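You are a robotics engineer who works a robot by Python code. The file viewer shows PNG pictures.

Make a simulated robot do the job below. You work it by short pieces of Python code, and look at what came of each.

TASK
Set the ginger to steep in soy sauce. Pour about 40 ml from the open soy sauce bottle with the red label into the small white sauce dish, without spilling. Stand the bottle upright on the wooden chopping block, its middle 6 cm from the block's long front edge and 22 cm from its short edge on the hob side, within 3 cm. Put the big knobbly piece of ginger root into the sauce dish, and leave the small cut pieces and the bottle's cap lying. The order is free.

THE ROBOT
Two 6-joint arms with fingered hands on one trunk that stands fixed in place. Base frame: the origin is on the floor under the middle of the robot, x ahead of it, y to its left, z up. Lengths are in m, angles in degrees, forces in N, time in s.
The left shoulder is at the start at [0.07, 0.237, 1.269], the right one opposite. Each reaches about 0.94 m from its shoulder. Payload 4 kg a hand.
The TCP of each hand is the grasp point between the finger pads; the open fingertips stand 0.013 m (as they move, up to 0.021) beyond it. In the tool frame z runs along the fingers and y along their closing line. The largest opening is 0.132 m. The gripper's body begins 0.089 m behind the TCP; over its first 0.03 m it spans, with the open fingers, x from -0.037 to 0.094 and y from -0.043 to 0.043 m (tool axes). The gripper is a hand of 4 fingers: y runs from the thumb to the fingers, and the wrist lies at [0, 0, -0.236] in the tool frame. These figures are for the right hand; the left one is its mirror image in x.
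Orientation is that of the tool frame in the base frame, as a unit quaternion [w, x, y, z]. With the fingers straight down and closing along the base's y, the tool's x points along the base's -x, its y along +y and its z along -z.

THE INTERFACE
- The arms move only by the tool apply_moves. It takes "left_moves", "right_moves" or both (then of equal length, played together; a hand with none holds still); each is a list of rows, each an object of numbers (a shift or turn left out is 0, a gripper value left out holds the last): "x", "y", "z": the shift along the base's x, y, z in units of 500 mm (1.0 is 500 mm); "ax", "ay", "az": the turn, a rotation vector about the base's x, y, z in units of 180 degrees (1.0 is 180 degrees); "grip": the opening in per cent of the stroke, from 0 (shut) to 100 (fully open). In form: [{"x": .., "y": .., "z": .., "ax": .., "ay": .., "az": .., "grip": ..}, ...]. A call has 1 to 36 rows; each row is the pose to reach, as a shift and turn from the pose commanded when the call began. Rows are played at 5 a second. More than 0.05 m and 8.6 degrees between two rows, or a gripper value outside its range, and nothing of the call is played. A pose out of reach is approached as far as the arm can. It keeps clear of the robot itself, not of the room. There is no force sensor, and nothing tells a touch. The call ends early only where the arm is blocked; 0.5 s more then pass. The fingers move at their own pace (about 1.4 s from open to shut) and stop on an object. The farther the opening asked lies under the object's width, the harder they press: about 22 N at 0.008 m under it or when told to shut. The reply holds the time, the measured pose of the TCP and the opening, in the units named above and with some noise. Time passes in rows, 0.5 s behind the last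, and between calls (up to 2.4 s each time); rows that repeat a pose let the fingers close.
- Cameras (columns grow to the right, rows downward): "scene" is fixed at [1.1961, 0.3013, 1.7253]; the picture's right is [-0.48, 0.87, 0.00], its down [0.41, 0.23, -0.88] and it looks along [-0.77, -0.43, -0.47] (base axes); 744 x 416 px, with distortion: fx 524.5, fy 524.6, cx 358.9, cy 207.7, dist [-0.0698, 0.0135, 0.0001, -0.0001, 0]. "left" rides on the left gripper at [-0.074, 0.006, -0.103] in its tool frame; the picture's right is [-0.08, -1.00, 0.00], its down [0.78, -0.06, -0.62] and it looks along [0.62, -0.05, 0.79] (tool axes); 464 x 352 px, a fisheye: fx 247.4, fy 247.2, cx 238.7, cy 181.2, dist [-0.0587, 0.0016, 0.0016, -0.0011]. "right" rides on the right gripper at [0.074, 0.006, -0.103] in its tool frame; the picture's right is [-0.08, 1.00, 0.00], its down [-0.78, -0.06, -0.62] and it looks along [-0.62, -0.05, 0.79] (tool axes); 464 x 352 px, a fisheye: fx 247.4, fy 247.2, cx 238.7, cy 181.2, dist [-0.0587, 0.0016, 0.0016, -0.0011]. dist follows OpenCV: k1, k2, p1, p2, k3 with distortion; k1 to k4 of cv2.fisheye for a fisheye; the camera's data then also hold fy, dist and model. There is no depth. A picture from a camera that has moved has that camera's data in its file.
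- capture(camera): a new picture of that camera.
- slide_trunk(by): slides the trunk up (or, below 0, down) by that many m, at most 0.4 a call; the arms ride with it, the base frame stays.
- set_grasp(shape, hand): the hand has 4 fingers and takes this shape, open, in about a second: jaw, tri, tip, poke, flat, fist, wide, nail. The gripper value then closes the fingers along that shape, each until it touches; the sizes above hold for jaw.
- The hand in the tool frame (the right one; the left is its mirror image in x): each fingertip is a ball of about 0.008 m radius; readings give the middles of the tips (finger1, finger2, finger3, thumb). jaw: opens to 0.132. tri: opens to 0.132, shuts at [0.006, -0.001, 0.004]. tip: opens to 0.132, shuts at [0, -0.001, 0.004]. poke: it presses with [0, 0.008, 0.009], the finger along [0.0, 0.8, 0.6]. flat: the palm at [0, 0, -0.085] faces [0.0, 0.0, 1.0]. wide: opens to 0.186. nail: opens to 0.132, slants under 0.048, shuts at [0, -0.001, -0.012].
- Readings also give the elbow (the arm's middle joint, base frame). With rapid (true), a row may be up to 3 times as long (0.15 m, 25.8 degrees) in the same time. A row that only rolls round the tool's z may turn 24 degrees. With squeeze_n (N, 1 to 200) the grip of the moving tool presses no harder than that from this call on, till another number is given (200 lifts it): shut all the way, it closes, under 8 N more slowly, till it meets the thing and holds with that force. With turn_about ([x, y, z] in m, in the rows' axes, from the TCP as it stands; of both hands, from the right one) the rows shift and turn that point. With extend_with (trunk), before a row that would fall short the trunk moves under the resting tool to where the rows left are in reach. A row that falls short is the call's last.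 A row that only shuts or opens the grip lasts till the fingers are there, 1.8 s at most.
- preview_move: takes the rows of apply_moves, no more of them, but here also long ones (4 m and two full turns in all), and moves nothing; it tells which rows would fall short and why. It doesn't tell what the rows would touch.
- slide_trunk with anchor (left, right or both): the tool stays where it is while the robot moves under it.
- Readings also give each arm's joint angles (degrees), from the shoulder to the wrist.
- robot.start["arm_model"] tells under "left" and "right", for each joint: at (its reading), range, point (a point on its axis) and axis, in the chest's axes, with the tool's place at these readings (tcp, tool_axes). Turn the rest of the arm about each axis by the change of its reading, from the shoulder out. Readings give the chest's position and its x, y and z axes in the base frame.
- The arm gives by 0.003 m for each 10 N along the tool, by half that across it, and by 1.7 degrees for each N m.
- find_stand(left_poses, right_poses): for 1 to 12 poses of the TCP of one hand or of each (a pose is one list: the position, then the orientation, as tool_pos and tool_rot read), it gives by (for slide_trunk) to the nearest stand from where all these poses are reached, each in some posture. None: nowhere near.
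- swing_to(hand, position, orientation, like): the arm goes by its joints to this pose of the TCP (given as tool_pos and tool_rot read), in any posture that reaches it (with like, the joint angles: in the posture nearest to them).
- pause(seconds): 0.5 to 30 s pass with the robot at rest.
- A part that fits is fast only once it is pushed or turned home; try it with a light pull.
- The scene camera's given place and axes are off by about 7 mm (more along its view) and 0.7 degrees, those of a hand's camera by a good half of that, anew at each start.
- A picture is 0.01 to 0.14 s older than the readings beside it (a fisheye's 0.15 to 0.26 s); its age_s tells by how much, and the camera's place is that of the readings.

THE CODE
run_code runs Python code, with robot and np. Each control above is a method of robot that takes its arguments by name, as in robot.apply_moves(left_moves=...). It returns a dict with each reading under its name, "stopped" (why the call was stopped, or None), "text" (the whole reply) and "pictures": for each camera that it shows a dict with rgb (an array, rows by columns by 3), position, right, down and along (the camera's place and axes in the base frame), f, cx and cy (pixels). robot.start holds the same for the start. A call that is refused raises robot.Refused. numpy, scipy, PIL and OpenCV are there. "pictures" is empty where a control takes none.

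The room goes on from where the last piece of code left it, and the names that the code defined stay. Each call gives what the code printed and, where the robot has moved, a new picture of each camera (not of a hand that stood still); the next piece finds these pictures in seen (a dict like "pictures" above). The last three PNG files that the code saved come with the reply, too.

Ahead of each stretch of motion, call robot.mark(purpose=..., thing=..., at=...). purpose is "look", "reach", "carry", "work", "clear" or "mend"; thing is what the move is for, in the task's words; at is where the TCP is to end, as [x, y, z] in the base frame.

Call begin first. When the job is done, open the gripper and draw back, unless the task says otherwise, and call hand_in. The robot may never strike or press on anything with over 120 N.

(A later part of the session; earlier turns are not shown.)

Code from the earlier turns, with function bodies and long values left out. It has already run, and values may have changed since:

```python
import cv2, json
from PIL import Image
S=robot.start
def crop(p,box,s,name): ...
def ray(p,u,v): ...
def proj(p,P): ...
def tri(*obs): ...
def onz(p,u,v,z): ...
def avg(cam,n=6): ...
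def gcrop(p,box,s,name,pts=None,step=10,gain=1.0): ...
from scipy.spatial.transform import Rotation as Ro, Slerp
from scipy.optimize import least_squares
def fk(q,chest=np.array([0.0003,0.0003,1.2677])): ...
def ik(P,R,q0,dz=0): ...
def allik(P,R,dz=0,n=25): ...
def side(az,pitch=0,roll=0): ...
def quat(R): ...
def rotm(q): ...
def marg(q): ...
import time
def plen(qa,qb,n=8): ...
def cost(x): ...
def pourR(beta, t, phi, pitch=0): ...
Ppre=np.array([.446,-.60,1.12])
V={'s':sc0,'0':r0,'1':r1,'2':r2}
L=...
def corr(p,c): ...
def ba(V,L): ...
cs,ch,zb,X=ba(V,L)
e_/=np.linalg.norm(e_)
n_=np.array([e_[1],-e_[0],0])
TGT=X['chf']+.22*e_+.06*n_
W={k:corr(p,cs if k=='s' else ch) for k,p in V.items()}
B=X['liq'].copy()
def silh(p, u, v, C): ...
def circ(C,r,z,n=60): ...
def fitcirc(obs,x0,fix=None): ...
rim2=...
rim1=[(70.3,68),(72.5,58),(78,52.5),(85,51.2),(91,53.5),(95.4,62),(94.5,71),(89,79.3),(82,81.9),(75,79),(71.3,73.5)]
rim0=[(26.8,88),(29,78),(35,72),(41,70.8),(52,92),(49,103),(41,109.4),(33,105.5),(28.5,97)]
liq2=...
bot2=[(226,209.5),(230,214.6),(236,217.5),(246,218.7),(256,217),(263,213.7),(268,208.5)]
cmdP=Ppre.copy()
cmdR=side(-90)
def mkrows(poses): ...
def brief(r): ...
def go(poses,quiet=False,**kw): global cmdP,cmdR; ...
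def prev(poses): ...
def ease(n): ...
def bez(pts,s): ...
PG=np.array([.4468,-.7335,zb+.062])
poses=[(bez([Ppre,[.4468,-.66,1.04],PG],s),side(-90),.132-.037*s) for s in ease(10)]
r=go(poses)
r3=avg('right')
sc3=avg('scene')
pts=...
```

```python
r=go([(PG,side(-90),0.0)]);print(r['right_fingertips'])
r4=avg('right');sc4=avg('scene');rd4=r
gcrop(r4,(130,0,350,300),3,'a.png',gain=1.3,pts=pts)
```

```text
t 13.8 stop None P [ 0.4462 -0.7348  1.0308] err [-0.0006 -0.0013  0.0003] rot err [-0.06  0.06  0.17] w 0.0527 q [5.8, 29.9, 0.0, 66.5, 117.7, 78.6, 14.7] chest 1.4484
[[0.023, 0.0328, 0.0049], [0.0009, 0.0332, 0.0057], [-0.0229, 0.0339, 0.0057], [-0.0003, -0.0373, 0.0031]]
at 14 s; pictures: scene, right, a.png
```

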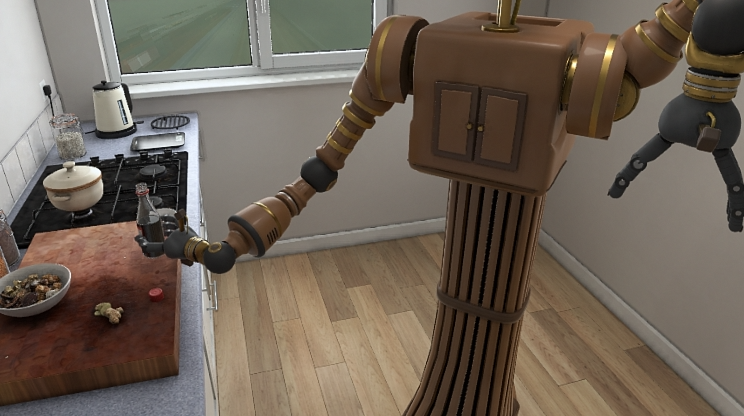

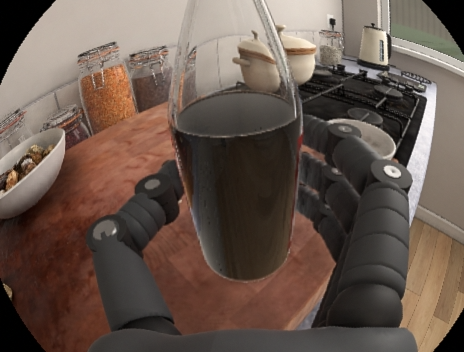

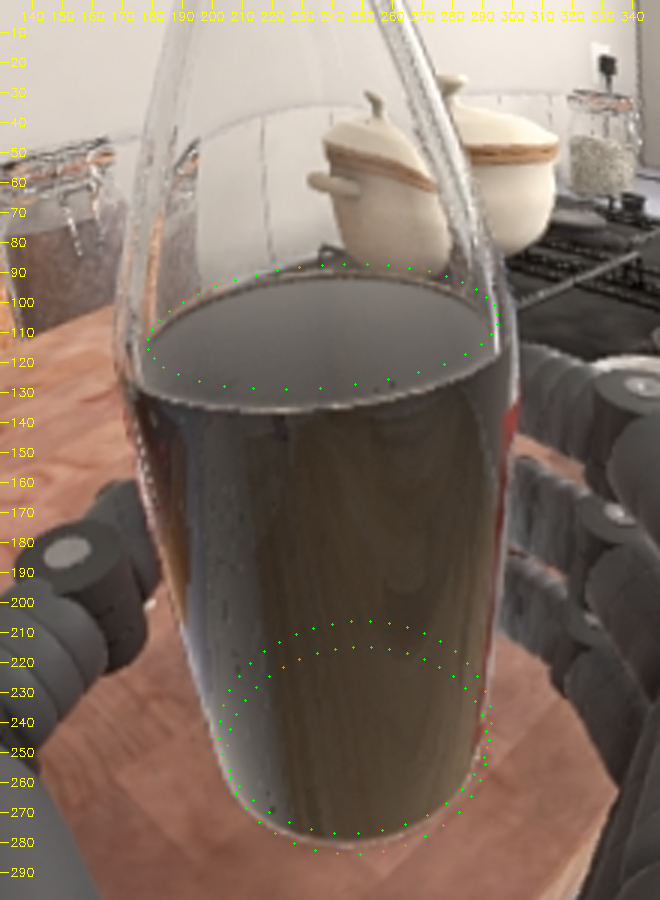

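```python
print('outer/inner from close view')
for l,r_ in [((188,2),(265,1)),((182,30),(277,26)),((176,60),(289,56)),((171.5,90),(299,86)),((169.2,118),(303,112)),((174,147),(302,143)),((182.3,172),(299.5,172)),((192,212),(295.5,210)),((199.5,240),(292.5,238))]:
    print(silh(W['3'],*l,B),silh(W['3'],*r_,B))
for l,r_ in [((197,2),(254.5,1)),((191.5,30),(266.5,26)),((186.5,60),(277.5,56)),((182.5,90),(289,86)),((177.5,118),(295,112))]:
    print(' in',silh(W['3'],*l,B),silh(W['3'],*r_,B))
liq3=[(178,117),(185,106.5),(200,97.5),(220,91.5),(245,90),(270,92),(285,97),(294.5,108),(285,121),(270,127),(250,131.5),(225,133.4),(200,132.3),(185,128.8)]
print(fitcirc([(W['3'],liq3)],[*X['liq'],.027],fix=B), fitcirc([(W['3'],liq3),(W['2'],liq2)],[*X['liq'],.027]))
ph=np.array([.006,.009,.014,.09,.101,.118,.137,.151,.164,.174,.197]);pr=np.array([.022,.0255,.0268,.0268,.026,.0217,.0155,.011,.0087,.0085,.0085])
hh=np.linspace(ph[0],ph[-1],800);rr=np.interp(hh,ph,pr);dh=hh[1]-hh[0]
def vol(t,lev):
    # volume (ml) under the level: h*cos t - u*sin t < lev, u toward the pouring side
    t=np.radians(t);u=np.clip((hh*np.cos(t)-lev)/max(np.sin(t),1e-6)/rr,-1,1)
    return float(np.sum(rr**2*(np.arccos(u)-u*np.sqrt(1-u*u)))*dh*1e6)
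def liplev(t): return .197*np.cos(np.radians(t))-.0085*np.sin(np.radians(t))
V0=vol(0,.1005);print('V0',V0,'after 40:',[(h,round(V0-vol(0,h),1)) for h in (.086,.083,.080)])
for t in range(66,88,1): print(t,round(vol(t,liplev(t))-V0,1),round(vol(t,liplev(t)+.001)-vol(t,liplev(t)),1))
```

```text
outer/inner from close view
(np.float64(0.1501), 0.0154) (np.float64(0.1475), -0.0147)
(np.float64(0.138), 0.019) (np.float64(0.1362), -0.0188)
(np.float64(0.1257), 0.023) (np.float64(0.1233), -0.0231)
(np.float64(0.1134), 0.0268) (np.float64(0.1106), -0.0271)
(np.float64(0.1016), 0.03) (np.float64(0.099), -0.0291)
(np.float64(0.0876), 0.0308) (np.float64(0.0837), -0.0294)
(np.float64(0.0732), 0.0298) (np.float64(0.0672), -0.0293)
(np.float64(0.0464), 0.0304) (np.float64(0.0408), -0.0292)
(np.float64(0.022), 0.0309) (np.float64(0.0156), -0.0296)
 in (np.float64(0.1495), 0.0119) (np.float64(0.1477), -0.0106)
 in (np.float64(0.1373), 0.0153) (np.float64(0.1362), -0.0146)
 in (np.float64(0.1247), 0.0188) (np.float64(0.123), -0.0184)
 in (np.float64(0.1121), 0.0223) (np.float64(0.11), -0.0229)
 in (np.float64(0.1003), 0.0265) (np.float64(0.0984), -0.0256)
(array([ 0.448 , -0.7307,  1.0683,  0.0261]), np.float64(0.6967599406957401)) (array([ 0.4486, -0.7361,  1.0663,  0.0273]), np.float64(0.7061702064438027))
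V0 210.85470941540146 after 40: [(0.086, 32.2), (0.083, 38.7), (0.08, 45.7)]
66 67.2 0.6
67 66.9 0.6
68 66.6 0.7
69 66.1 0.9
70 65.2 1.3
71 63.7 1.7
72 61.6 2.1
73 58.8 2.5
74 55.4 2.9
75 51.2 3.3
76 46.2 3.7
77 40.1 4.2
78 32.7 4.8
79 23.6 5.5
80 12.6 6.2
81 0.1 6.7
82 -13.4 7.0
83 -27.8 7.2
84 -42.6 7.4
85 -57.7 7.4
86 -73.0 7.4
87 -88.3 7.4
at 14 s; pictures: none, as the robot has not moved
```

```python
def en(P): return np.array([(P-X['chf'])@e_,(P-X['chf'])@n_,P[2]]).round(3)
zc=0.912
print('counter edge',en(onz(W['s'],199,228,zc)),en(onz(W['s'],203,350,zc)),'hob corner',en(onz(W['s'],186,227,zc)))
D=np.array([.3315,-.830,.9995])
LIP=np.array([.135,-.012,-.004]);YAW=-95
dirp=np.array([np.cos(np.radians(YAW+90)),np.sin(np.radians(YAW+90)),0])
def pourpose(t,lip):
    R=side(YAW,0,-t);return (lip-R@LIP,R)
lipA=D-.008*dirp+[0,0,.030]
PA,RA=pourpose(75,lipA);print(PA)
a=np.linspace(0,2*np.pi,16,endpoint=False)
oh=np.array([0,.03,.06,.1,.118,.135,.15,.165,.181,.197]);orr=np.array([.03,.03,.03,.03,.026,.021,.016,.013,.015,.013])
bpts=np.array([[h-.0623,-.002+r*np.cos(b),-.004+r*np.sin(b)] for h,r in zip(oh,orr) for b in a])
hpts=np.array([[x,y,z] for x in(-.035,.035) for y,z in[(.045,.005),(.07,-.04),(.06,-.09),(.045,-.14),(.045,-.2)]]+[[x,y,z] for x in(-.012,.012) for y,z in[(-.047,.005),(-.07,-.04),(-.06,-.09)]]+[[x,-.045,z] for x in(-.045,.045) for z in(-.1,-.15,-.24)]+[[.094,y,-.1] for y in(-.02,.03)])
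def clear(pts):
    E=np.stack([(pts-X['chf'])@e_,(pts-X['chf'])@n_,pts[:,2]],1)
    def box(lo_,hi_): return np.linalg.norm(np.maximum(np.maximum(np.array(lo_)-E,E-np.array(hi_)),0),axis=1).min()
    rd=np.hypot(*(pts-D)[:,:2].T)
    return [round(float(v),3) for v in (box([0,0,0],[.595,.4,zb]),box([-2,-.06,0],[2,.6,zc]),box([-.6,0,0],[0,.6,zc+.045]),np.hypot(np.maximum(rd-.043,0),np.maximum(pts[:,2]-D[2],0)).min())]
sm=lambda x:(lambda c:c*c*(3-2*c))(np.clip(x,0,1))
carry=[]
for s in ease(24):
    P=bez([PG,PG+[0,0,.10],[.30,-.765,1.15],[PA[0]+.005,PA[1]+.01,1.09],PA],s)
    carry.append((P,side(-90+(YAW+90)*sm(s),0,-75*sm((s-.1)/.9))))
for P,R in carry[::2]+carry[-1:]: print(P.round(3),round(np.degrees(np.arccos(R[2,0]))),clear(bpts@R.T+P),clear(hpts@R.T+P),(P+R@LIP).round(3))
prev(carry+[pourpose(t,lipA-[0,0,.008]) for t in (80,84,88)])
```

```text
counter edge [-0.005 -0.051  0.912] [ 0.538 -0.052  0.912] hob corner [-0.022 -0.013  0.912]
[ 0.1902 -0.8217  1.0062]
[ 0.447 -0.734  1.032] 0 [0.001, 0.058, 0.167, 0.082] [0.019, 0.075, 0.162, 0.072] [ 0.459 -0.73   1.167]
[ 0.446 -0.734  1.045] 0 [0.014, 0.071, 0.168, 0.08] [0.032, 0.088, 0.165, 0.072] [ 0.458 -0.73   1.18 ]
[ 0.438 -0.735  1.067] 0 [0.036, 0.092, 0.166, 0.074] [0.053, 0.11, 0.167, 0.073] [ 0.45  -0.731  1.202]
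[ 0.419 -0.74   1.09 ] 2 [0.058, 0.115, 0.158, 0.062] [0.075, 0.132, 0.165, 0.077] [ 0.436 -0.736  1.225]
[ 0.384 -0.749  1.109] 10 [0.073, 0.13, 0.14, 0.054] [0.09, 0.144, 0.159, 0.089] [ 0.42  -0.746  1.239]
[ 0.338 -0.763  1.115] 23 [0.077, 0.133, 0.117, 0.05] [0.102, 0.144, 0.158, 0.092] [ 0.402 -0.761  1.235]
[ 0.288 -0.778  1.109] 39 [0.08, 0.128, 0.096, 0.053] [0.088, 0.136, 0.129, 0.07] [ 0.383 -0.779  1.205]
[ 0.245 -0.794  1.09 ] 55 [0.091, 0.116, 0.097, 0.073] [0.074, 0.114, 0.093, 0.054] [ 0.362 -0.798  1.158]
[ 0.215 -0.807  1.065] 66 [0.084, 0.103, 0.091, 0.059] [0.064, 0.084, 0.076, 0.052] [ 0.343 -0.813  1.109]
[ 0.198 -0.815  1.039] 72 [0.06, 0.087, 0.069, 0.042] [0.056, 0.06, 0.056, 0.065] [ 0.33  -0.823  1.069]
[ 0.192 -0.82   1.019] 75 [0.043, 0.071, 0.05, 0.026] [0.057, 0.043, 0.046, 0.069] [ 0.325 -0.827  1.043]
[ 0.19  -0.821  1.008] 75 [0.034, 0.061, 0.04, 0.016] [0.058, 0.032, 0.042, 0.065] [ 0.324 -0.829  1.031]
[ 0.19  -0.822  1.006] 75 [0.033, 0.059, 0.039, 0.015] [0.058, 0.03, 0.042, 0.064] [ 0.324 -0.829  1.03 ]
every row is in reach
right fingertips at the last pose, as now bent (base frame): [[0.21, -0.828, 1.063], [0.187, -0.826, 1.062], [0.164, -0.824, 1.061], [0.189, -0.825, 0.992]]
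at 14 s; pictures: scene
```

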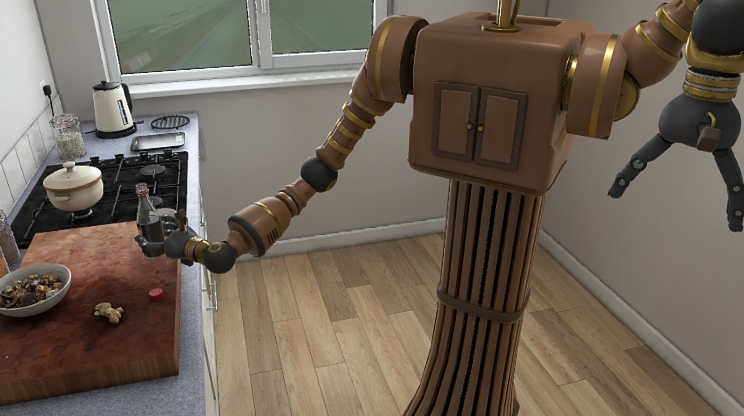

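```python
lipA=D-.008*dirp+[0,0,.038]
PA,RA=pourpose(74,lipA)
carry=[]
for s in ease(25):
    P=bez([PG,PG+[0,0,.10],[.30,-.765,1.15],[PA[0]+.005,PA[1]+.01,1.09],PA],s)
    carry.append((P,side(-90+(YAW+90)*sm(s),0,-74*sm((s-.1)/.9))))
robot.mark(purpose="carry",thing="soy sauce bottle",at=PA.tolist())
r=go(carry);print(r['right_fingertips'])
r5=avg('right');sc5=avg('scene');rd5=r
Ws=corr(sc5,cs)
Pm,Rm=np.array(r['right_tool_pos']),rotm(r['right_tool_rot'])
gcrop(sc5,(140,175,240,250),11,'a.png',gain=1.2,pts=np.vstack([proj(Ws,circ(D,.0426,D[2],24)),proj(Ws,bpts[-16:]@Rm.T+Pm),proj(Ws,bpts[:16]@Rm.T+Pm)]))
gcrop(r5,(130,0,350,300),4,'b.png',gain=1.2,pts=proj(corr(r5,ch),bpts@Rm.T+Pm))
```

```text
t 19.2 stop None P [ 0.1915 -0.8224  1.0126] err [ 0.0009 -0.0007  0.0008] rot err [-0.02 -0.19 -0.16] w 0.0513 q [-34.3, 51.3, 0.0, 80.0, 144.1, 86.2, -33.7] chest 1.4485
[[0.023, 0.0326, 0.0053], [-0.0008, 0.0317, 0.0065], [-0.0228, 0.0323, 0.006], [-0.0003, -0.0373, 0.0031]]
at 20 s; pictures: scene, right, a.png, b.png
```

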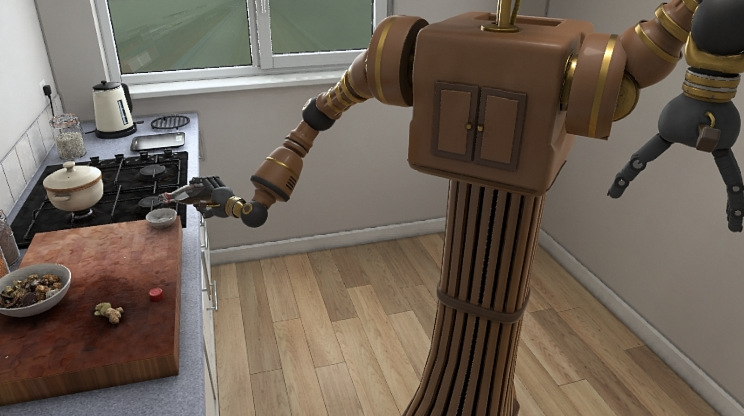

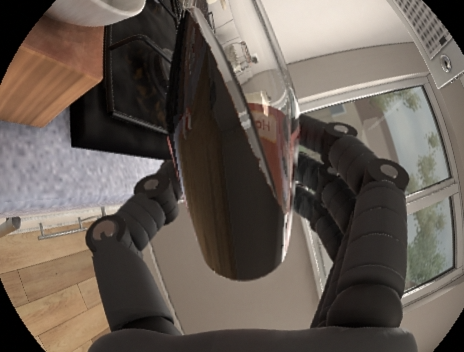

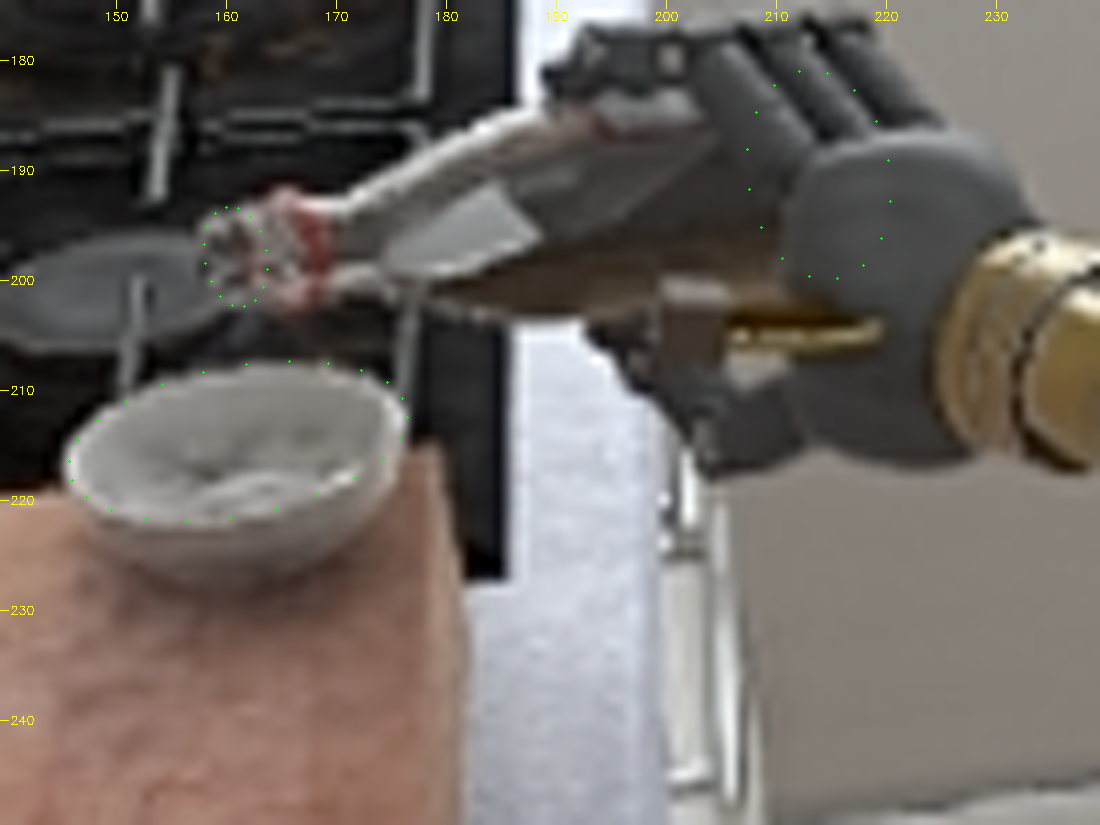

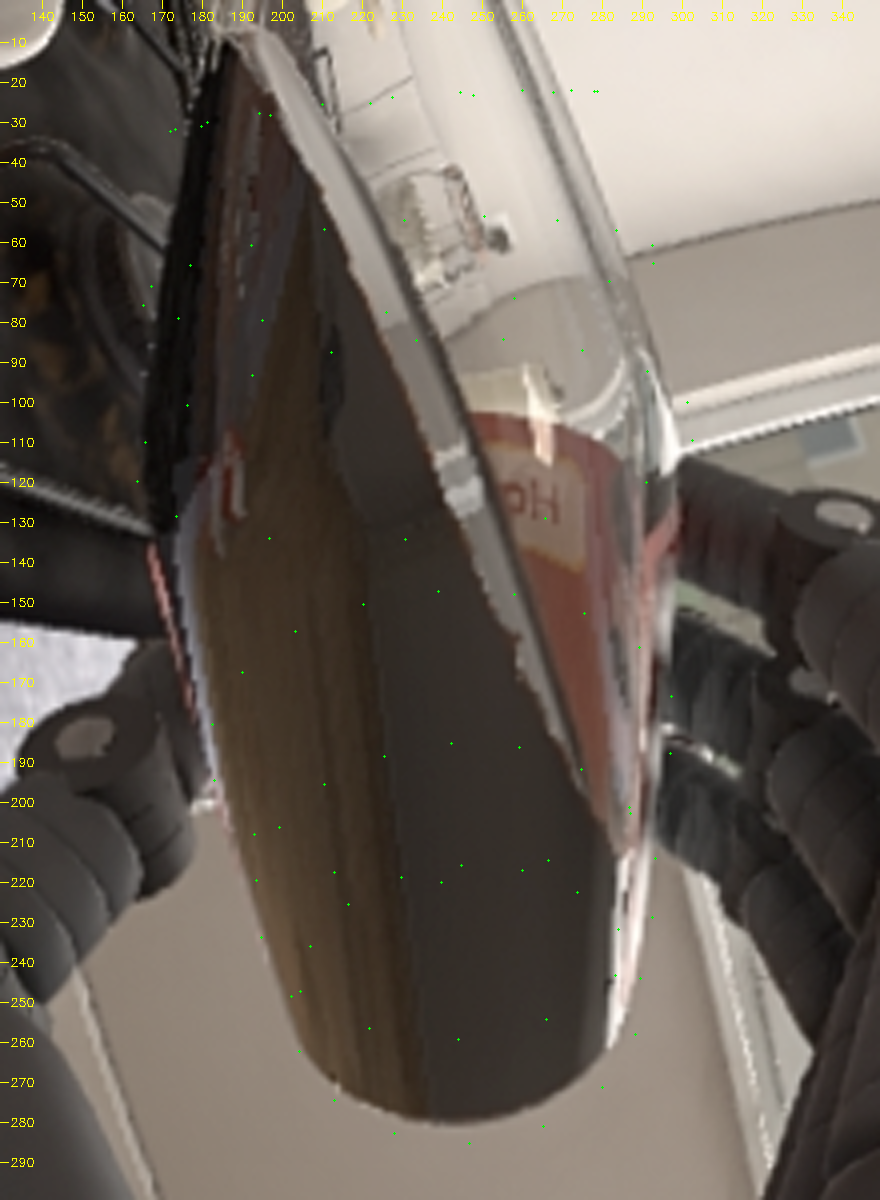

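```python
def level_pts(p,rd,rows=range(56,190,3),guess=None):
    q=corr(p,ch);P,R=np.array(rd['right_tool_pos']),rotm(rd['right_tool_rot'])
    g=cv2.GaussianBlur(p['rgb'].astype(np.float32).mean(2),(0,0),.7)
    A=P+R@np.array([-.0623,-.003,-.004]);ax=R[:,0];out=[]
    for v in rows:
        row=g[v];u0=212
        base=np.median(row[u0:u0+5]);u=None
        for k in range(u0,285):
            if row[k+2]-row[k-1]>22 and row[k+2]>80: 
                d=row[k-1:k+6][1:]-row[k-1:k+6][:-1];j=int(d.argmax())
                lo_,hi_=max(j-1,0),min(j+2,len(d));w=np.maximum(d[lo_:hi_],0)
                u=k-1+.5+(w@np.arange(lo_,hi_))/w.sum();break
        if u is None: continue
        o,d=ray(q,u,v);t=np.linspace(.05,.16,440);Q=o+t[:,None]*d;h=(Q-A)@ax;rad=np.linalg.norm(Q-A-h[:,None]*ax,axis=1)
        ins=np.nonzero(rad<np.interp(h,ph,pr)+.001)[0]
        if len(ins): out.append((u,v,h[ins[0]],Q[ins[0],2]-A[2]))
    return np.array(out),float(np.degrees(np.arccos(ax[2])))
def gauge(p,rd,verb=False):
    o,t=level_pts(p,rd)
    if len(o)<6: return None
    m=np.median(o[:,3]);k=np.abs(o[:,3]-m)<.0015
    lev=o[k,3].mean();sl=np.polyfit(o[k,2],o[k,3],1)[0]
    if verb: print('n',k.sum(),len(o),'tilt',round(t,2),'lev',round(lev,5),'slope deg',round(np.degrees(sl),2),'h',o[k,2].min().round(3),o[k,2].max().round(3),'head',round(lev-liplev(t),4))
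    return vol(t,lev)
print(gauge(r5,rd5,True),V0)
o,t=level_pts(r5,rd5);print(o[::4])
gcrop(r5,(130,0,350,300),4,'b.png',gain=1.2,pts=o[:,:2])
gcrop(r5,(40,0,170,70),8,'a.png',gain=1.1)
# dish profile model
dph=np.array([0,.002,.005,.010,.016,.023,.031]);dpr=np.array([.020,.024,.029,.034,.038,.041,.0426])
pp=np.vstack([circ(D,r_,zb+h,48) for h,r_ in zip(dph,dpr)])
ims=[]
for p,box,s in((W['2'],(283,122,355,180),8),(Ws,(140,200,185,236),13)):
    gcrop(p,box,s,'t.png',gain=1.2,pts=proj(p,pp));ims.append(np.array(Image.open('t.png'))[:460,:570])
Image.fromarray(np.hstack(ims)).save('c.png')
```

```text
n 43 45 tilt 73.81 lev 0.03277 slope deg -1.45 h 0.075 0.125 head -0.014
211.41308601284845 210.85470941540146
[[213.5866  56.       0.1246   0.0322]
 [217.5757  68.       0.1206   0.032 ]
 [223.4989  80.       0.1165   0.0324]
 [228.4831  92.       0.1125   0.0325]
 [233.6299 104.       0.1084   0.0327]
 [237.746  116.       0.1044   0.0326]
 [243.3166 128.       0.1003   0.0329]
 [247.6166 140.       0.0955   0.0327]
 [253.376  152.       0.0906   0.033 ]
 [258.5096 164.       0.085    0.033 ]
 [265.2262 176.       0.0785   0.0336]
 [283.3549 188.       0.0665   0.0384]]
at 20 s; pictures: a.png, t.png, c.png
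```

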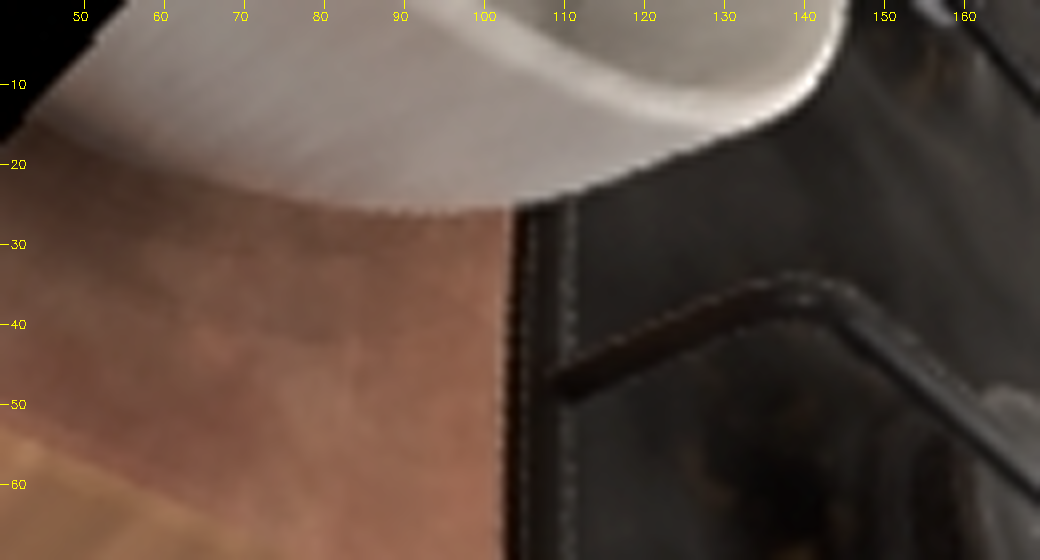

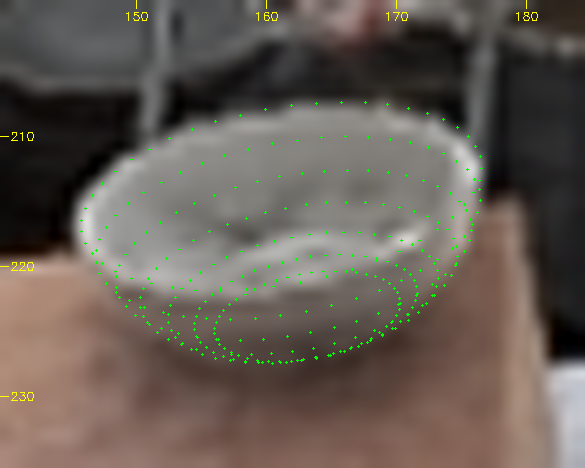

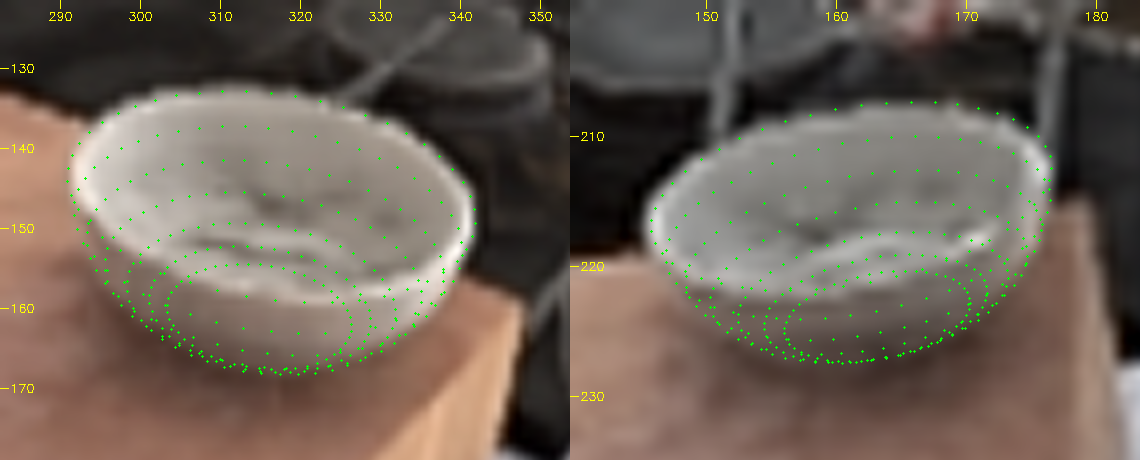

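```python
vs=[]
for i in range(5):
    c=robot.capture(camera='right');vs.append(gauge(c['pictures']['right'],c))
print(list(c.keys()),c['time'],np.round(vs,1))
lipB=D-.008*dirp+[0,0,.022]
for t in (80,84,87):
    P,R=pourpose(t,lipB);print(t,clear(bpts@R.T+P),clear(hpts@R.T+P))
P,R=pourpose(76,lipB+[0,0,.006]);print(clear(bpts@R.T+P))
```

```text
Traceback (most recent call last):
  File "code24", line 3, in <module>
    c=robot.capture(camera='right');vs.append(gauge(c['pictures']['right'],c))
                                              ~~~~~^^^^^^^^^^^^^^^^^^^^^^^^^^
  File "code23", line 19, in gauge
    o,t=level_pts(p,rd)
        ~~~~~~~~~^^^^^^
  File "code23", line 2, in level_pts
    q=corr(p,ch);P,R=np.array(rd['right_tool_pos']),rotm(rd['right_tool_rot'])
                              ~~^^^^^^^^^^^^^^^^^^
KeyError: 'right_tool_pos'
at 20 s; pictures: none, as the robot has not moved
```

```python
print(c.keys(),c['text'])
def camM(p):
    U,_,Wt=np.linalg.svd(np.stack([p['right'],p['down'],p['along']],1));return U@Wt
Ms=[];ts=[]
for p,rd in ((S['pictures']['right'],S),(r4,rd4),(r5,rd5)):
    R=rotm(rd['right_tool_rot']);Ms.append(R.T@camM(p));ts.append(R.T@(p['position']-rd['right_tool_pos']))
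print(np.array(ts));MC=Ro.from_matrix(np.array(Ms)).mean().as_matrix();TC=np.mean(ts,0);print(MC)
def toolof(p):
    R=camM(p)@MC.T;return {'right_tool_pos':p['position']-R@TC,'right_tool_rot':quat(R)}
vs=[]
for i in range(6):
    c=robot.capture(camera='right');p=c['pictures']['right'];vs.append(gauge(p,toolof(p)))
print(np.round(vs,1));VG=gauge(r5,toolof(r5),True);print(VG)
lipB=D-.008*dirp+[0,0,.022]
for t in (80,84,87):
    P,R=pourpose(t,lipB);print(t,clear(bpts@R.T+P),clear(hpts@R.T+P))
P,R=pourpose(76,lipB+[0,0,.006]);print(clear(bpts@R.T+P))
```

```text
dict_keys(['stopped', 'text', 'taken', 'pictures']) taken
[[ 0.0742  0.0064 -0.1023]
 [ 0.0748  0.0052 -0.1032]
 [ 0.0723  0.0061 -0.1026]]
[[-0.0754 -0.7851 -0.6147]
 [ 0.9972 -0.06   -0.0456]
 [-0.0011 -0.6164  0.7874]]
[212.3 212.1 212.3 212.3 212.3 212.3]
n 43 45 tilt 73.85 lev 0.03288 slope deg -1.54 h 0.076 0.126 head -0.0137
212.28811564963053
80 [0.033, 0.066, 0.04, 0.013] [0.063, 0.033, 0.046, 0.064]
84 [0.037, 0.076, 0.045, 0.015] [0.067, 0.042, 0.051, 0.065]
87 [0.04, 0.083, 0.049, 0.016] [0.07, 0.049, 0.055, 0.066]
[0.033, 0.06, 0.039, 0.014]
at 20 s; pictures: none, as the robot has not moved
```

```python
print(rd5['pictures'].keys(), c['taken'], {k:v for k,v in c['pictures']['right'].items() if k!='rgb'})
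```

```text
dict_keys([])  {'position': array([ 0.2682, -0.7263,  1.0386]), 'right': array([-0.3483,  0.0316,  0.9369]), 'down': array([-0.68  ,  0.6794, -0.2757]), 'along': array([-0.6452, -0.7331, -0.2151]), 'f': 247.4, 'cx': 238.7, 'cy': 181.2, 'fy': 247.2, 'dist': array([-0.0587,  0.0016,  0.0016, -0.0011]), 'model': 'fisheye', 'age_s': 0.2}
at 20 s; pictures: none, as the robot has not moved
```

```python
robot.mark(purpose="work",thing="pour soy sauce into the sauce dish",at=pourpose(84,lipB)[0].tolist())
tilt=83.0
r=go([pourpose(74+(tilt-74)*s,lipA+(lipB-lipA)*s) for s in ease(8)])
log=[];scs=[];rs=[];last=None;since=0;bad=0;t0=time.time()
for i in range(45):
    p=robot.capture(camera='right')['pictures']['right'];rs.append(p)
    try: v=gauge(p,toolof(p))
    except Exception as ex: v=None
    if v is None:
        bad+=1;log.append((i,'bad'))
        if bad>=2: break
        continue
    out=VG-v;d=None if last is None else out-last;last=out;since+=1
    log.append((i,round(time.time()-t0,1),round(tilt,1),round(out,1)))
    if out+2.3*max(d or 0,0)>=39.5: break
    if d is not None and since>=2 and d<1.3 and tilt<87 and out<35:
        t1=tilt+.8
        r=go([pourpose(tilt+(t1-tilt)*s,lipB) for s in (.5,1)],quiet=True);tilt=t1;since=0;last=None;log.append(('t',r['time']))
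        if out<15: scs.append(robot.capture(camera='scene')['pictures']['scene'])
r=go([pourpose(tilt+(74-tilt)*s,lipB+(lipA-lipB)*s*s) for s in (.25,.6,.88,1)])
for l in log: print(l)
r6=avg('right',3);r6=avg('right',4);sc6=avg('scene');rd6=r
print('poured',VG-gauge(r6,toolof(r6),True))
ims=[]
for p in scs[:3]+[sc6]:
    gcrop(p,(140,185,195,235),8,'t.png',gain=1.2);ims.append(np.array(Image.open('t.png')))
Image.fromarray(np.hstack(ims)).save('a.png')
gcrop(rs[-1],(130,0,350,300),3,'b.png',gain=1.2,pts=level_pts(rs[-1],toolof(rs[-1]))[0][:,:2])
gcrop(r6,(130,0,350,300),3,'c.png',gain=1.2,pts=level_pts(r6,toolof(r6))[0][:,:2])
```

```text
t 21.5 stop None P [ 0.1879 -0.8231  1.0173] err [-0.0003 -0.0016  0.0003] rot err [-0.02 -0.22 -0.12] w 0.0514 q [-35.6, 52.3, 0.0, 81.2, 145.4, 87.0, -42.1] chest 1.4485
t 34.0 stop None P [ 0.1919 -0.8221  1.0126] err [ 0.0013 -0.0004  0.0008] rot err [0.06 0.3  0.01] w 0.0514 q [-34.3, 51.2, 0.0, 80.0, 144.0, 86.0, -34.0] chest 1.4485
(0, 2.1, 83.0, -4.2)
(1, 4.6, 83.0, -4.5)
('t', 23.6)
(2, 13.2, 83.8, 0.5)
(3, 16.1, 83.8, 4.5)
(4, 18.9, 83.8, 14.0)
(5, 21.9, 83.8, 14.9)
('t', 27.6)
(6, 32.6, 84.6, 27.0)
(7, 35.4, 84.6, 29.1)
(8, 38.5, 84.6, 29.6)
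('t', 30.8)
(9, 45.3, 85.4, 38.4)
(10, 48.1, 85.4, 38.4)
(11, 50.8, 85.4, 43.1)
n 13 42 tilt 74.06 lev 0.03379 slope deg 4.07 h 0.113 0.126 head -0.0122
poured -5.97482130999083
at 34 s; pictures: scene, a.png, b.png, c.png
```

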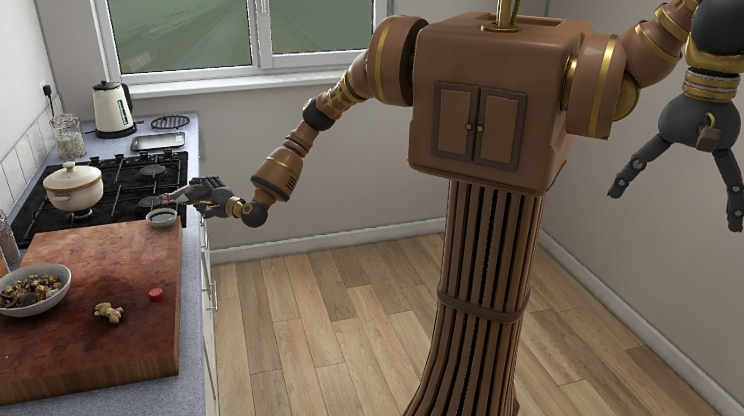

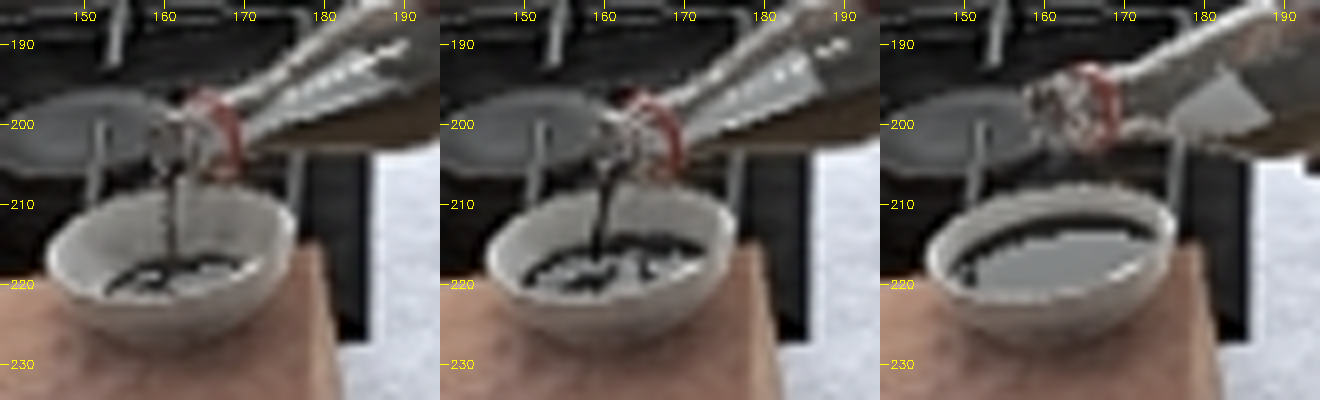

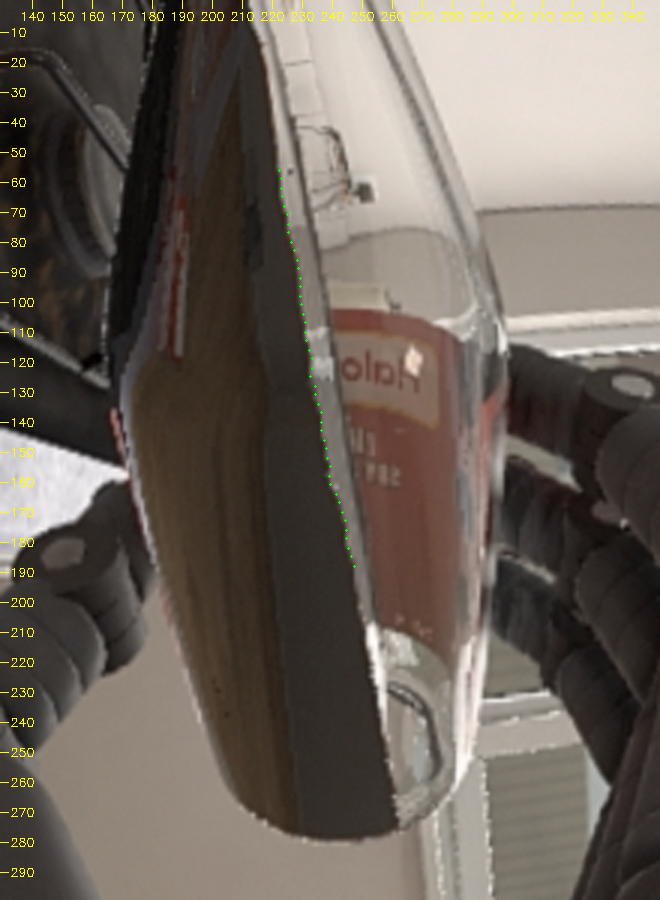

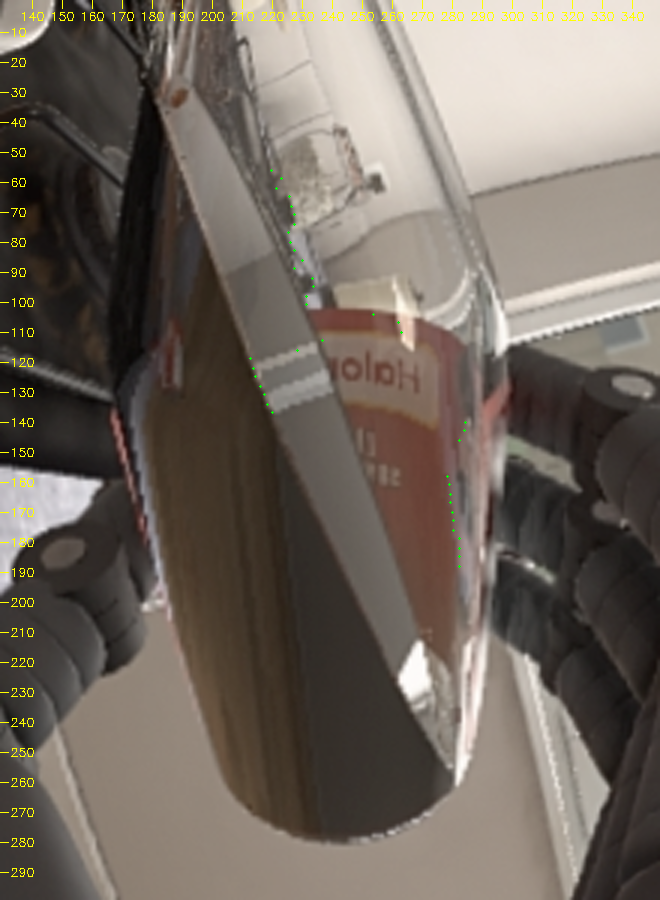

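```python
def lev_line(p,p1,p2,rows):
    rd=toolof(p);q=corr(p,ch);P,R=np.array(rd['right_tool_pos']),rotm(rd['right_tool_rot'])
    g=cv2.GaussianBlur(p['rgb'].astype(np.float32).mean(2),(0,0),.7)
    A=P+R@np.array([-.0623,-.003,-.004]);ax=R[:,0];out=[]
    for v in rows:
        ug=int(round(np.interp(v,p1,p2)));d=np.diff(g[v,ug-4:ug+5]);j=int(d.argmax());lo_,hi_=max(j-1,0),min(j+2,len(d));w=np.maximum(d[lo_:hi_],0)
        u=ug-4+.5+(w@np.arange(lo_,hi_))/w.sum()
        o,d=ray(q,u,v);t=np.linspace(.05,.16,880);Q=o+t[:,None]*d;h=(Q-A)@ax;rad=np.linalg.norm(Q-A-h[:,None]*ax,axis=1)
        ins=np.nonzero(rad<np.interp(h,ph,pr)+.001)[0]
        if len(ins): out.append((u,v,h[ins[0]],Q[ins[0],2]-A[2]))
    o=np.array(out);t=np.degrees(np.arccos(ax[2]));return o,t,vol(t,np.median(o[:,3]))
o6,t6,v6=lev_line(r6,[70,120,180,210],[196,213,241,256],range(80,200,3))
o5,t5,v5=lev_line(r5,[56,116,176],[213.6,237.7,265],range(80,176,3))
print(t5,v5,t6,v6,v5-v6);print(o6[::6])
gcrop(r6,(150,20,310,290),4,'b.png',gain=1.2,pts=o6[:,:2])
ih=np.array([.005,.010,.016,.023,.031]);ir=np.array([.02,.030,.035,.038,.040])
for h in (.018,.020,.022):
    z=np.linspace(.005,h,100);print(h,np.trapezoid(np.pi*np.interp(z,ih,ir)**2,z)*1e6)
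gcrop(sc6,(140,200,185,236),22,'a.png',gain=1.2,step=5,pts=proj(Ws,circ(D,np.interp(.02,ih,ir),zb+.02,48)))
```

```text
73.85395985792283 212.18927835464413 74.05602696366928 165.58883244872226 46.60044590592187
[[198.4054  80.       0.1183   0.0242]
 [204.6319  98.       0.1122   0.0241]
 [211.285  116.       0.1062   0.0241]
 [218.5409 134.       0.1001   0.0242]
 [226.5346 152.       0.0932   0.0242]
 [234.4914 170.       0.0855   0.0242]
 [243.4401 188.       0.0766   0.0243]]
0.018 37.784376859273934
0.02 46.057640391973514
0.022 54.72618223129636
at 34 s; pictures: b.png, a.png
```

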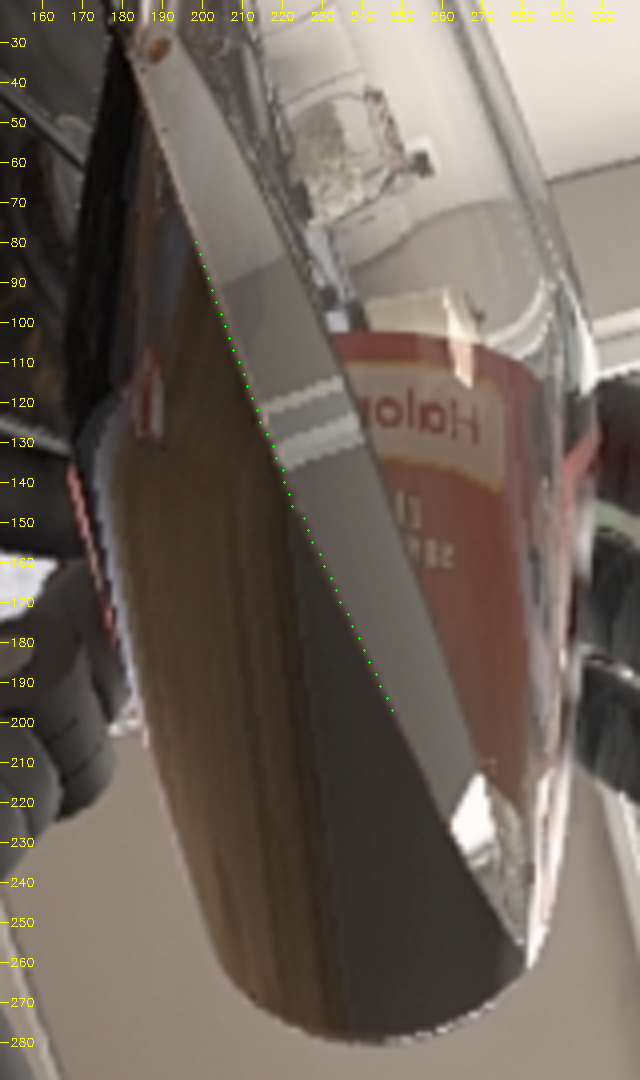

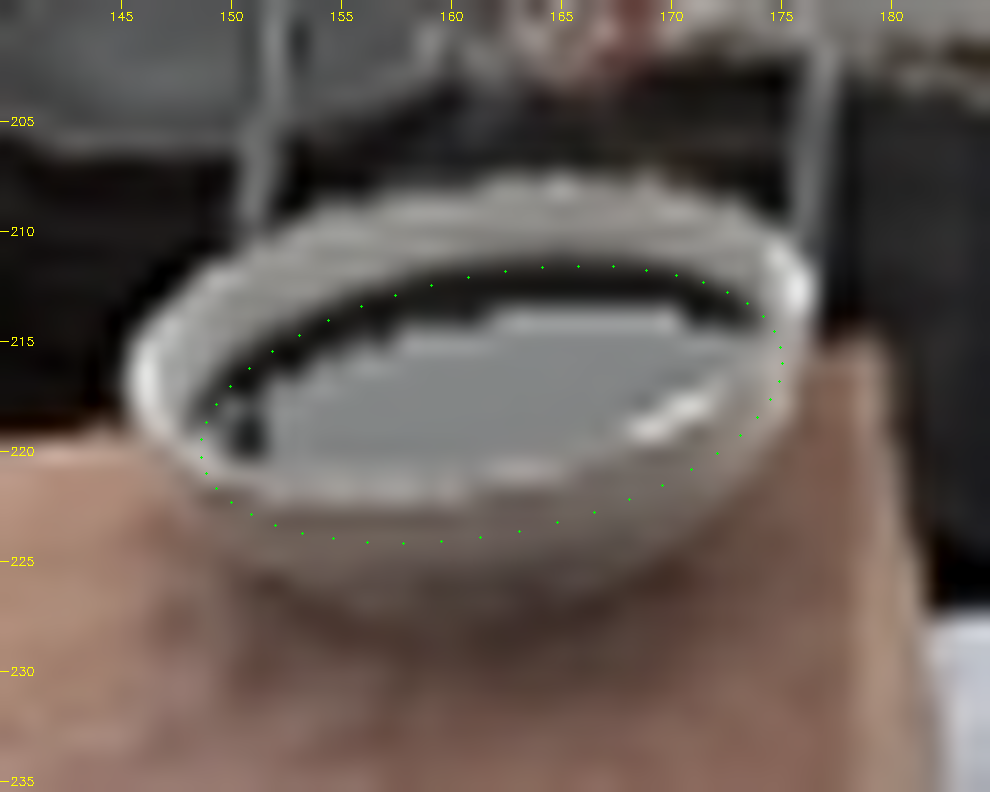

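```python
PT=np.array([TGT[0]-.002,TGT[1]-.004,PG[2]-.0003])
back=[]
for s in ease(27):
    u=1-s
    P=bez([PT,PT+[0,0,.10],[.31,-.76,1.15],[PA[0]+.005,PA[1]+.01,1.09],PA],u)
    back.append((P,side(-90+(YAW+90)*sm(u),0,-74*sm((u-.15)/.85))))
print(min(min(clear(bpts@R.T+P)[1:]) for P,R in back),min(min(clear(hpts@R.T+P)) for P,R in back),[round(P[2]-PT[2],4) for P,R in back[-5:]])
robot.mark(purpose="carry",thing="soy sauce bottle",at=PT.tolist())
r=go(back);rd7=r
r7=avg('right');sc7=avg('scene')
W['7']=corr(r7,ch)
pts7=np.vstack([proj(W['7'],circ(TGT,.0305,.9777,40)),proj(W['7'],circ(TGT,.0268,1.0683-.0205,40))])
gcrop(r7,(155,90,320,295),5,'a.png',gain=1.3,pts=pts7)
gcrop(sc7,(110,170,220,290),8,'b.png',gain=1.3)
```

```text
0.022 0.017 [np.float64(0.0199), np.float64(0.0116), np.float64(0.0053), np.float64(0.0013), np.float64(0.0)]
t 39.8 stop None P [ 0.4672 -0.7219  1.0321] err [-0.0004 -0.0005  0.0019] rot err [ 0.23 -0.11 -0.11] w 0.0514 q [9.3, 27.6, 0.0, 63.9, 115.3, 78.2, 14.2] chest 1.4493
at 40 s; pictures: scene, right, a.png, b.png
```

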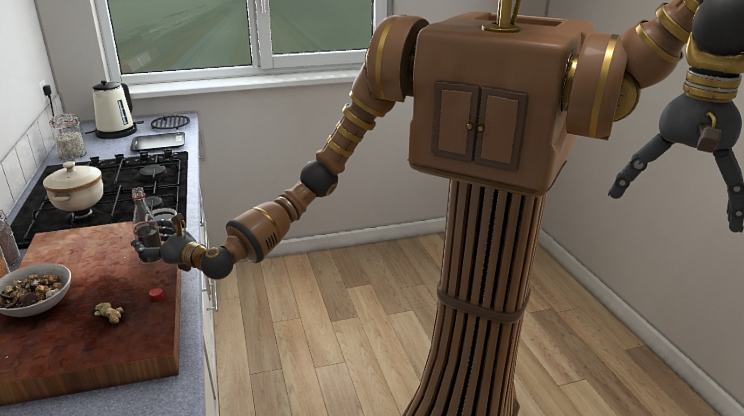

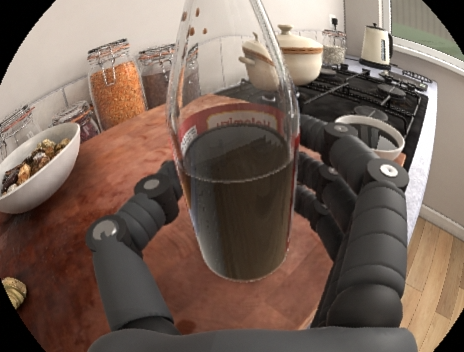

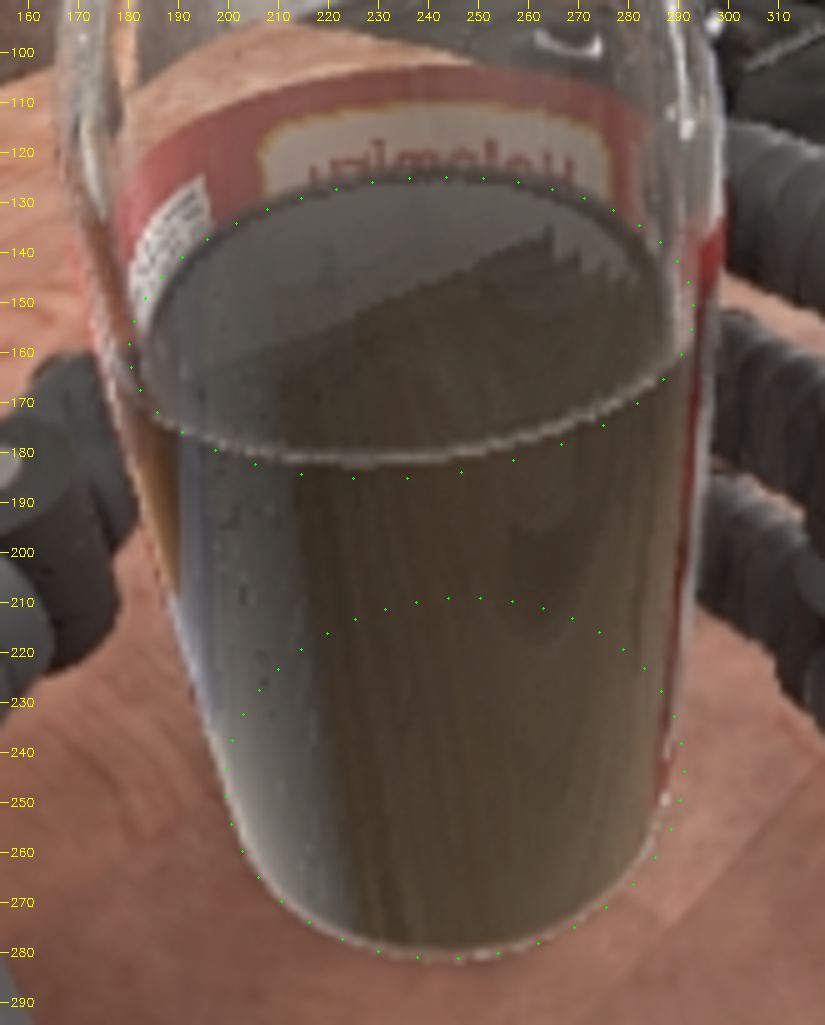

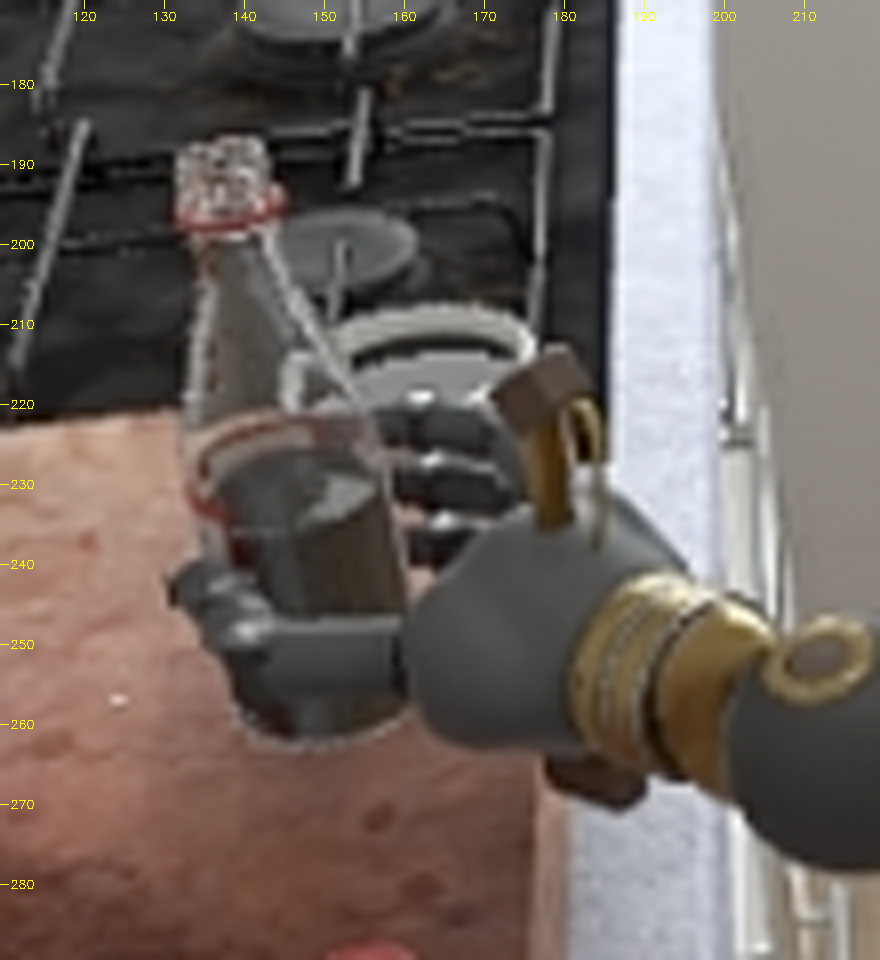

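```python
print('cam z then/now',r4['position'][2],r7['position'][2])
liq7=[(183,160),(190,141),(205,131),(240,123.7),(270,128.5),(286,141),(290,155),(283,166),(270,173.5),(250,179.7),(228,181.6),(205,179.5),(190,175)]
f7=fitcirc([(W['7'],liq7)],[TGT[0],TGT[1],1.05,.027],fix=TGT);print(f7,'drop',1.0683-f7[0][2],'ml',vol(0,1.0683-zb)-vol(0,f7[0][2]-zb))
def ortho(p,c,z,half=.06,res=.0002,gain=1.3):
    g=np.arange(-half,half,res);xx,yy=np.meshgrid(c[0]+g,c[1]-g)
    uv=proj(p,np.stack([xx.ravel(),yy.ravel(),np.full(xx.size,z)],1)).astype(np.float32)
    im=cv2.remap(p['rgb'],uv[:,0].reshape(xx.shape),uv[:,1].reshape(xx.shape),cv2.INTER_CUBIC)
    im=(255*(im/255.)**(1/gain)).astype(np.uint8)
    for k in range(-20,21):
        x=round(c[0],2)+k*.01;i=int((x-c[0]+half)/res)
        if 0<=i<len(g): cv2.line(im,(i,0),(i,8),(255,255,0),1);cv2.putText(im,'%.2f'%x,(i-14,20),0,.35,(255,255,0),1)
        y=round(c[1],2)+k*.01;j=int((c[1]-y+half)/res)
        if 0<=j<len(g): cv2.line(im,(0,j),(8,j),(255,255,0),1);cv2.putText(im,'%.2f'%y,(10,j+4),0,.35,(255,255,0),1)
    return im
Gc=np.array([.675,-.615])
Image.fromarray(np.vstack([np.hstack([ortho(W[k],Gc,zb+.010) for k in ks]) for ks in ('s0','12')])).save('a.png')
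print('tip',tri((W['s'],114,320),(W['0'],185.5,213),(W['1'],195.5,168),(W['2'],58.5,285)))
print('knob',tri((W['s'],120.5,309),(W['0'],172,203.5),(W['1'],185.2,159.5),(W['2'],79,274)))
print('eye',tri((W['s'],107.5,310.5),(W['0'],169.5,213),(W['2'],68.5,262)))
print('bump',tri((W['s'],117.5,311.7),(W['0'],177,208.3),(W['2'],67.5,277)))
```

```text
cam z then/now 1.1055 1.1060999999999999
(array([ 0.4698, -0.7174,  1.0485,  0.0259]), np.float64(0.9403874090604726)) drop 0.01976568687891933 ml 44.183673963542475
tip (array([ 0.6908, -0.5874,  0.9759]), [0.0034, 0.002, 0.0007, 0.0015])
knob (array([ 0.6587, -0.6101,  0.9763]), [0.0001, 0.001, 0.0013, 0.0015])
eye (array([ 0.6814, -0.6215,  0.9826]), [0.0014, 0.0009, 0.0006])
bump (array([ 0.6716, -0.6001,  0.981 ]), [0.0018, 0.0026, 0.0022])
at 40 s; pictures: a.png
```

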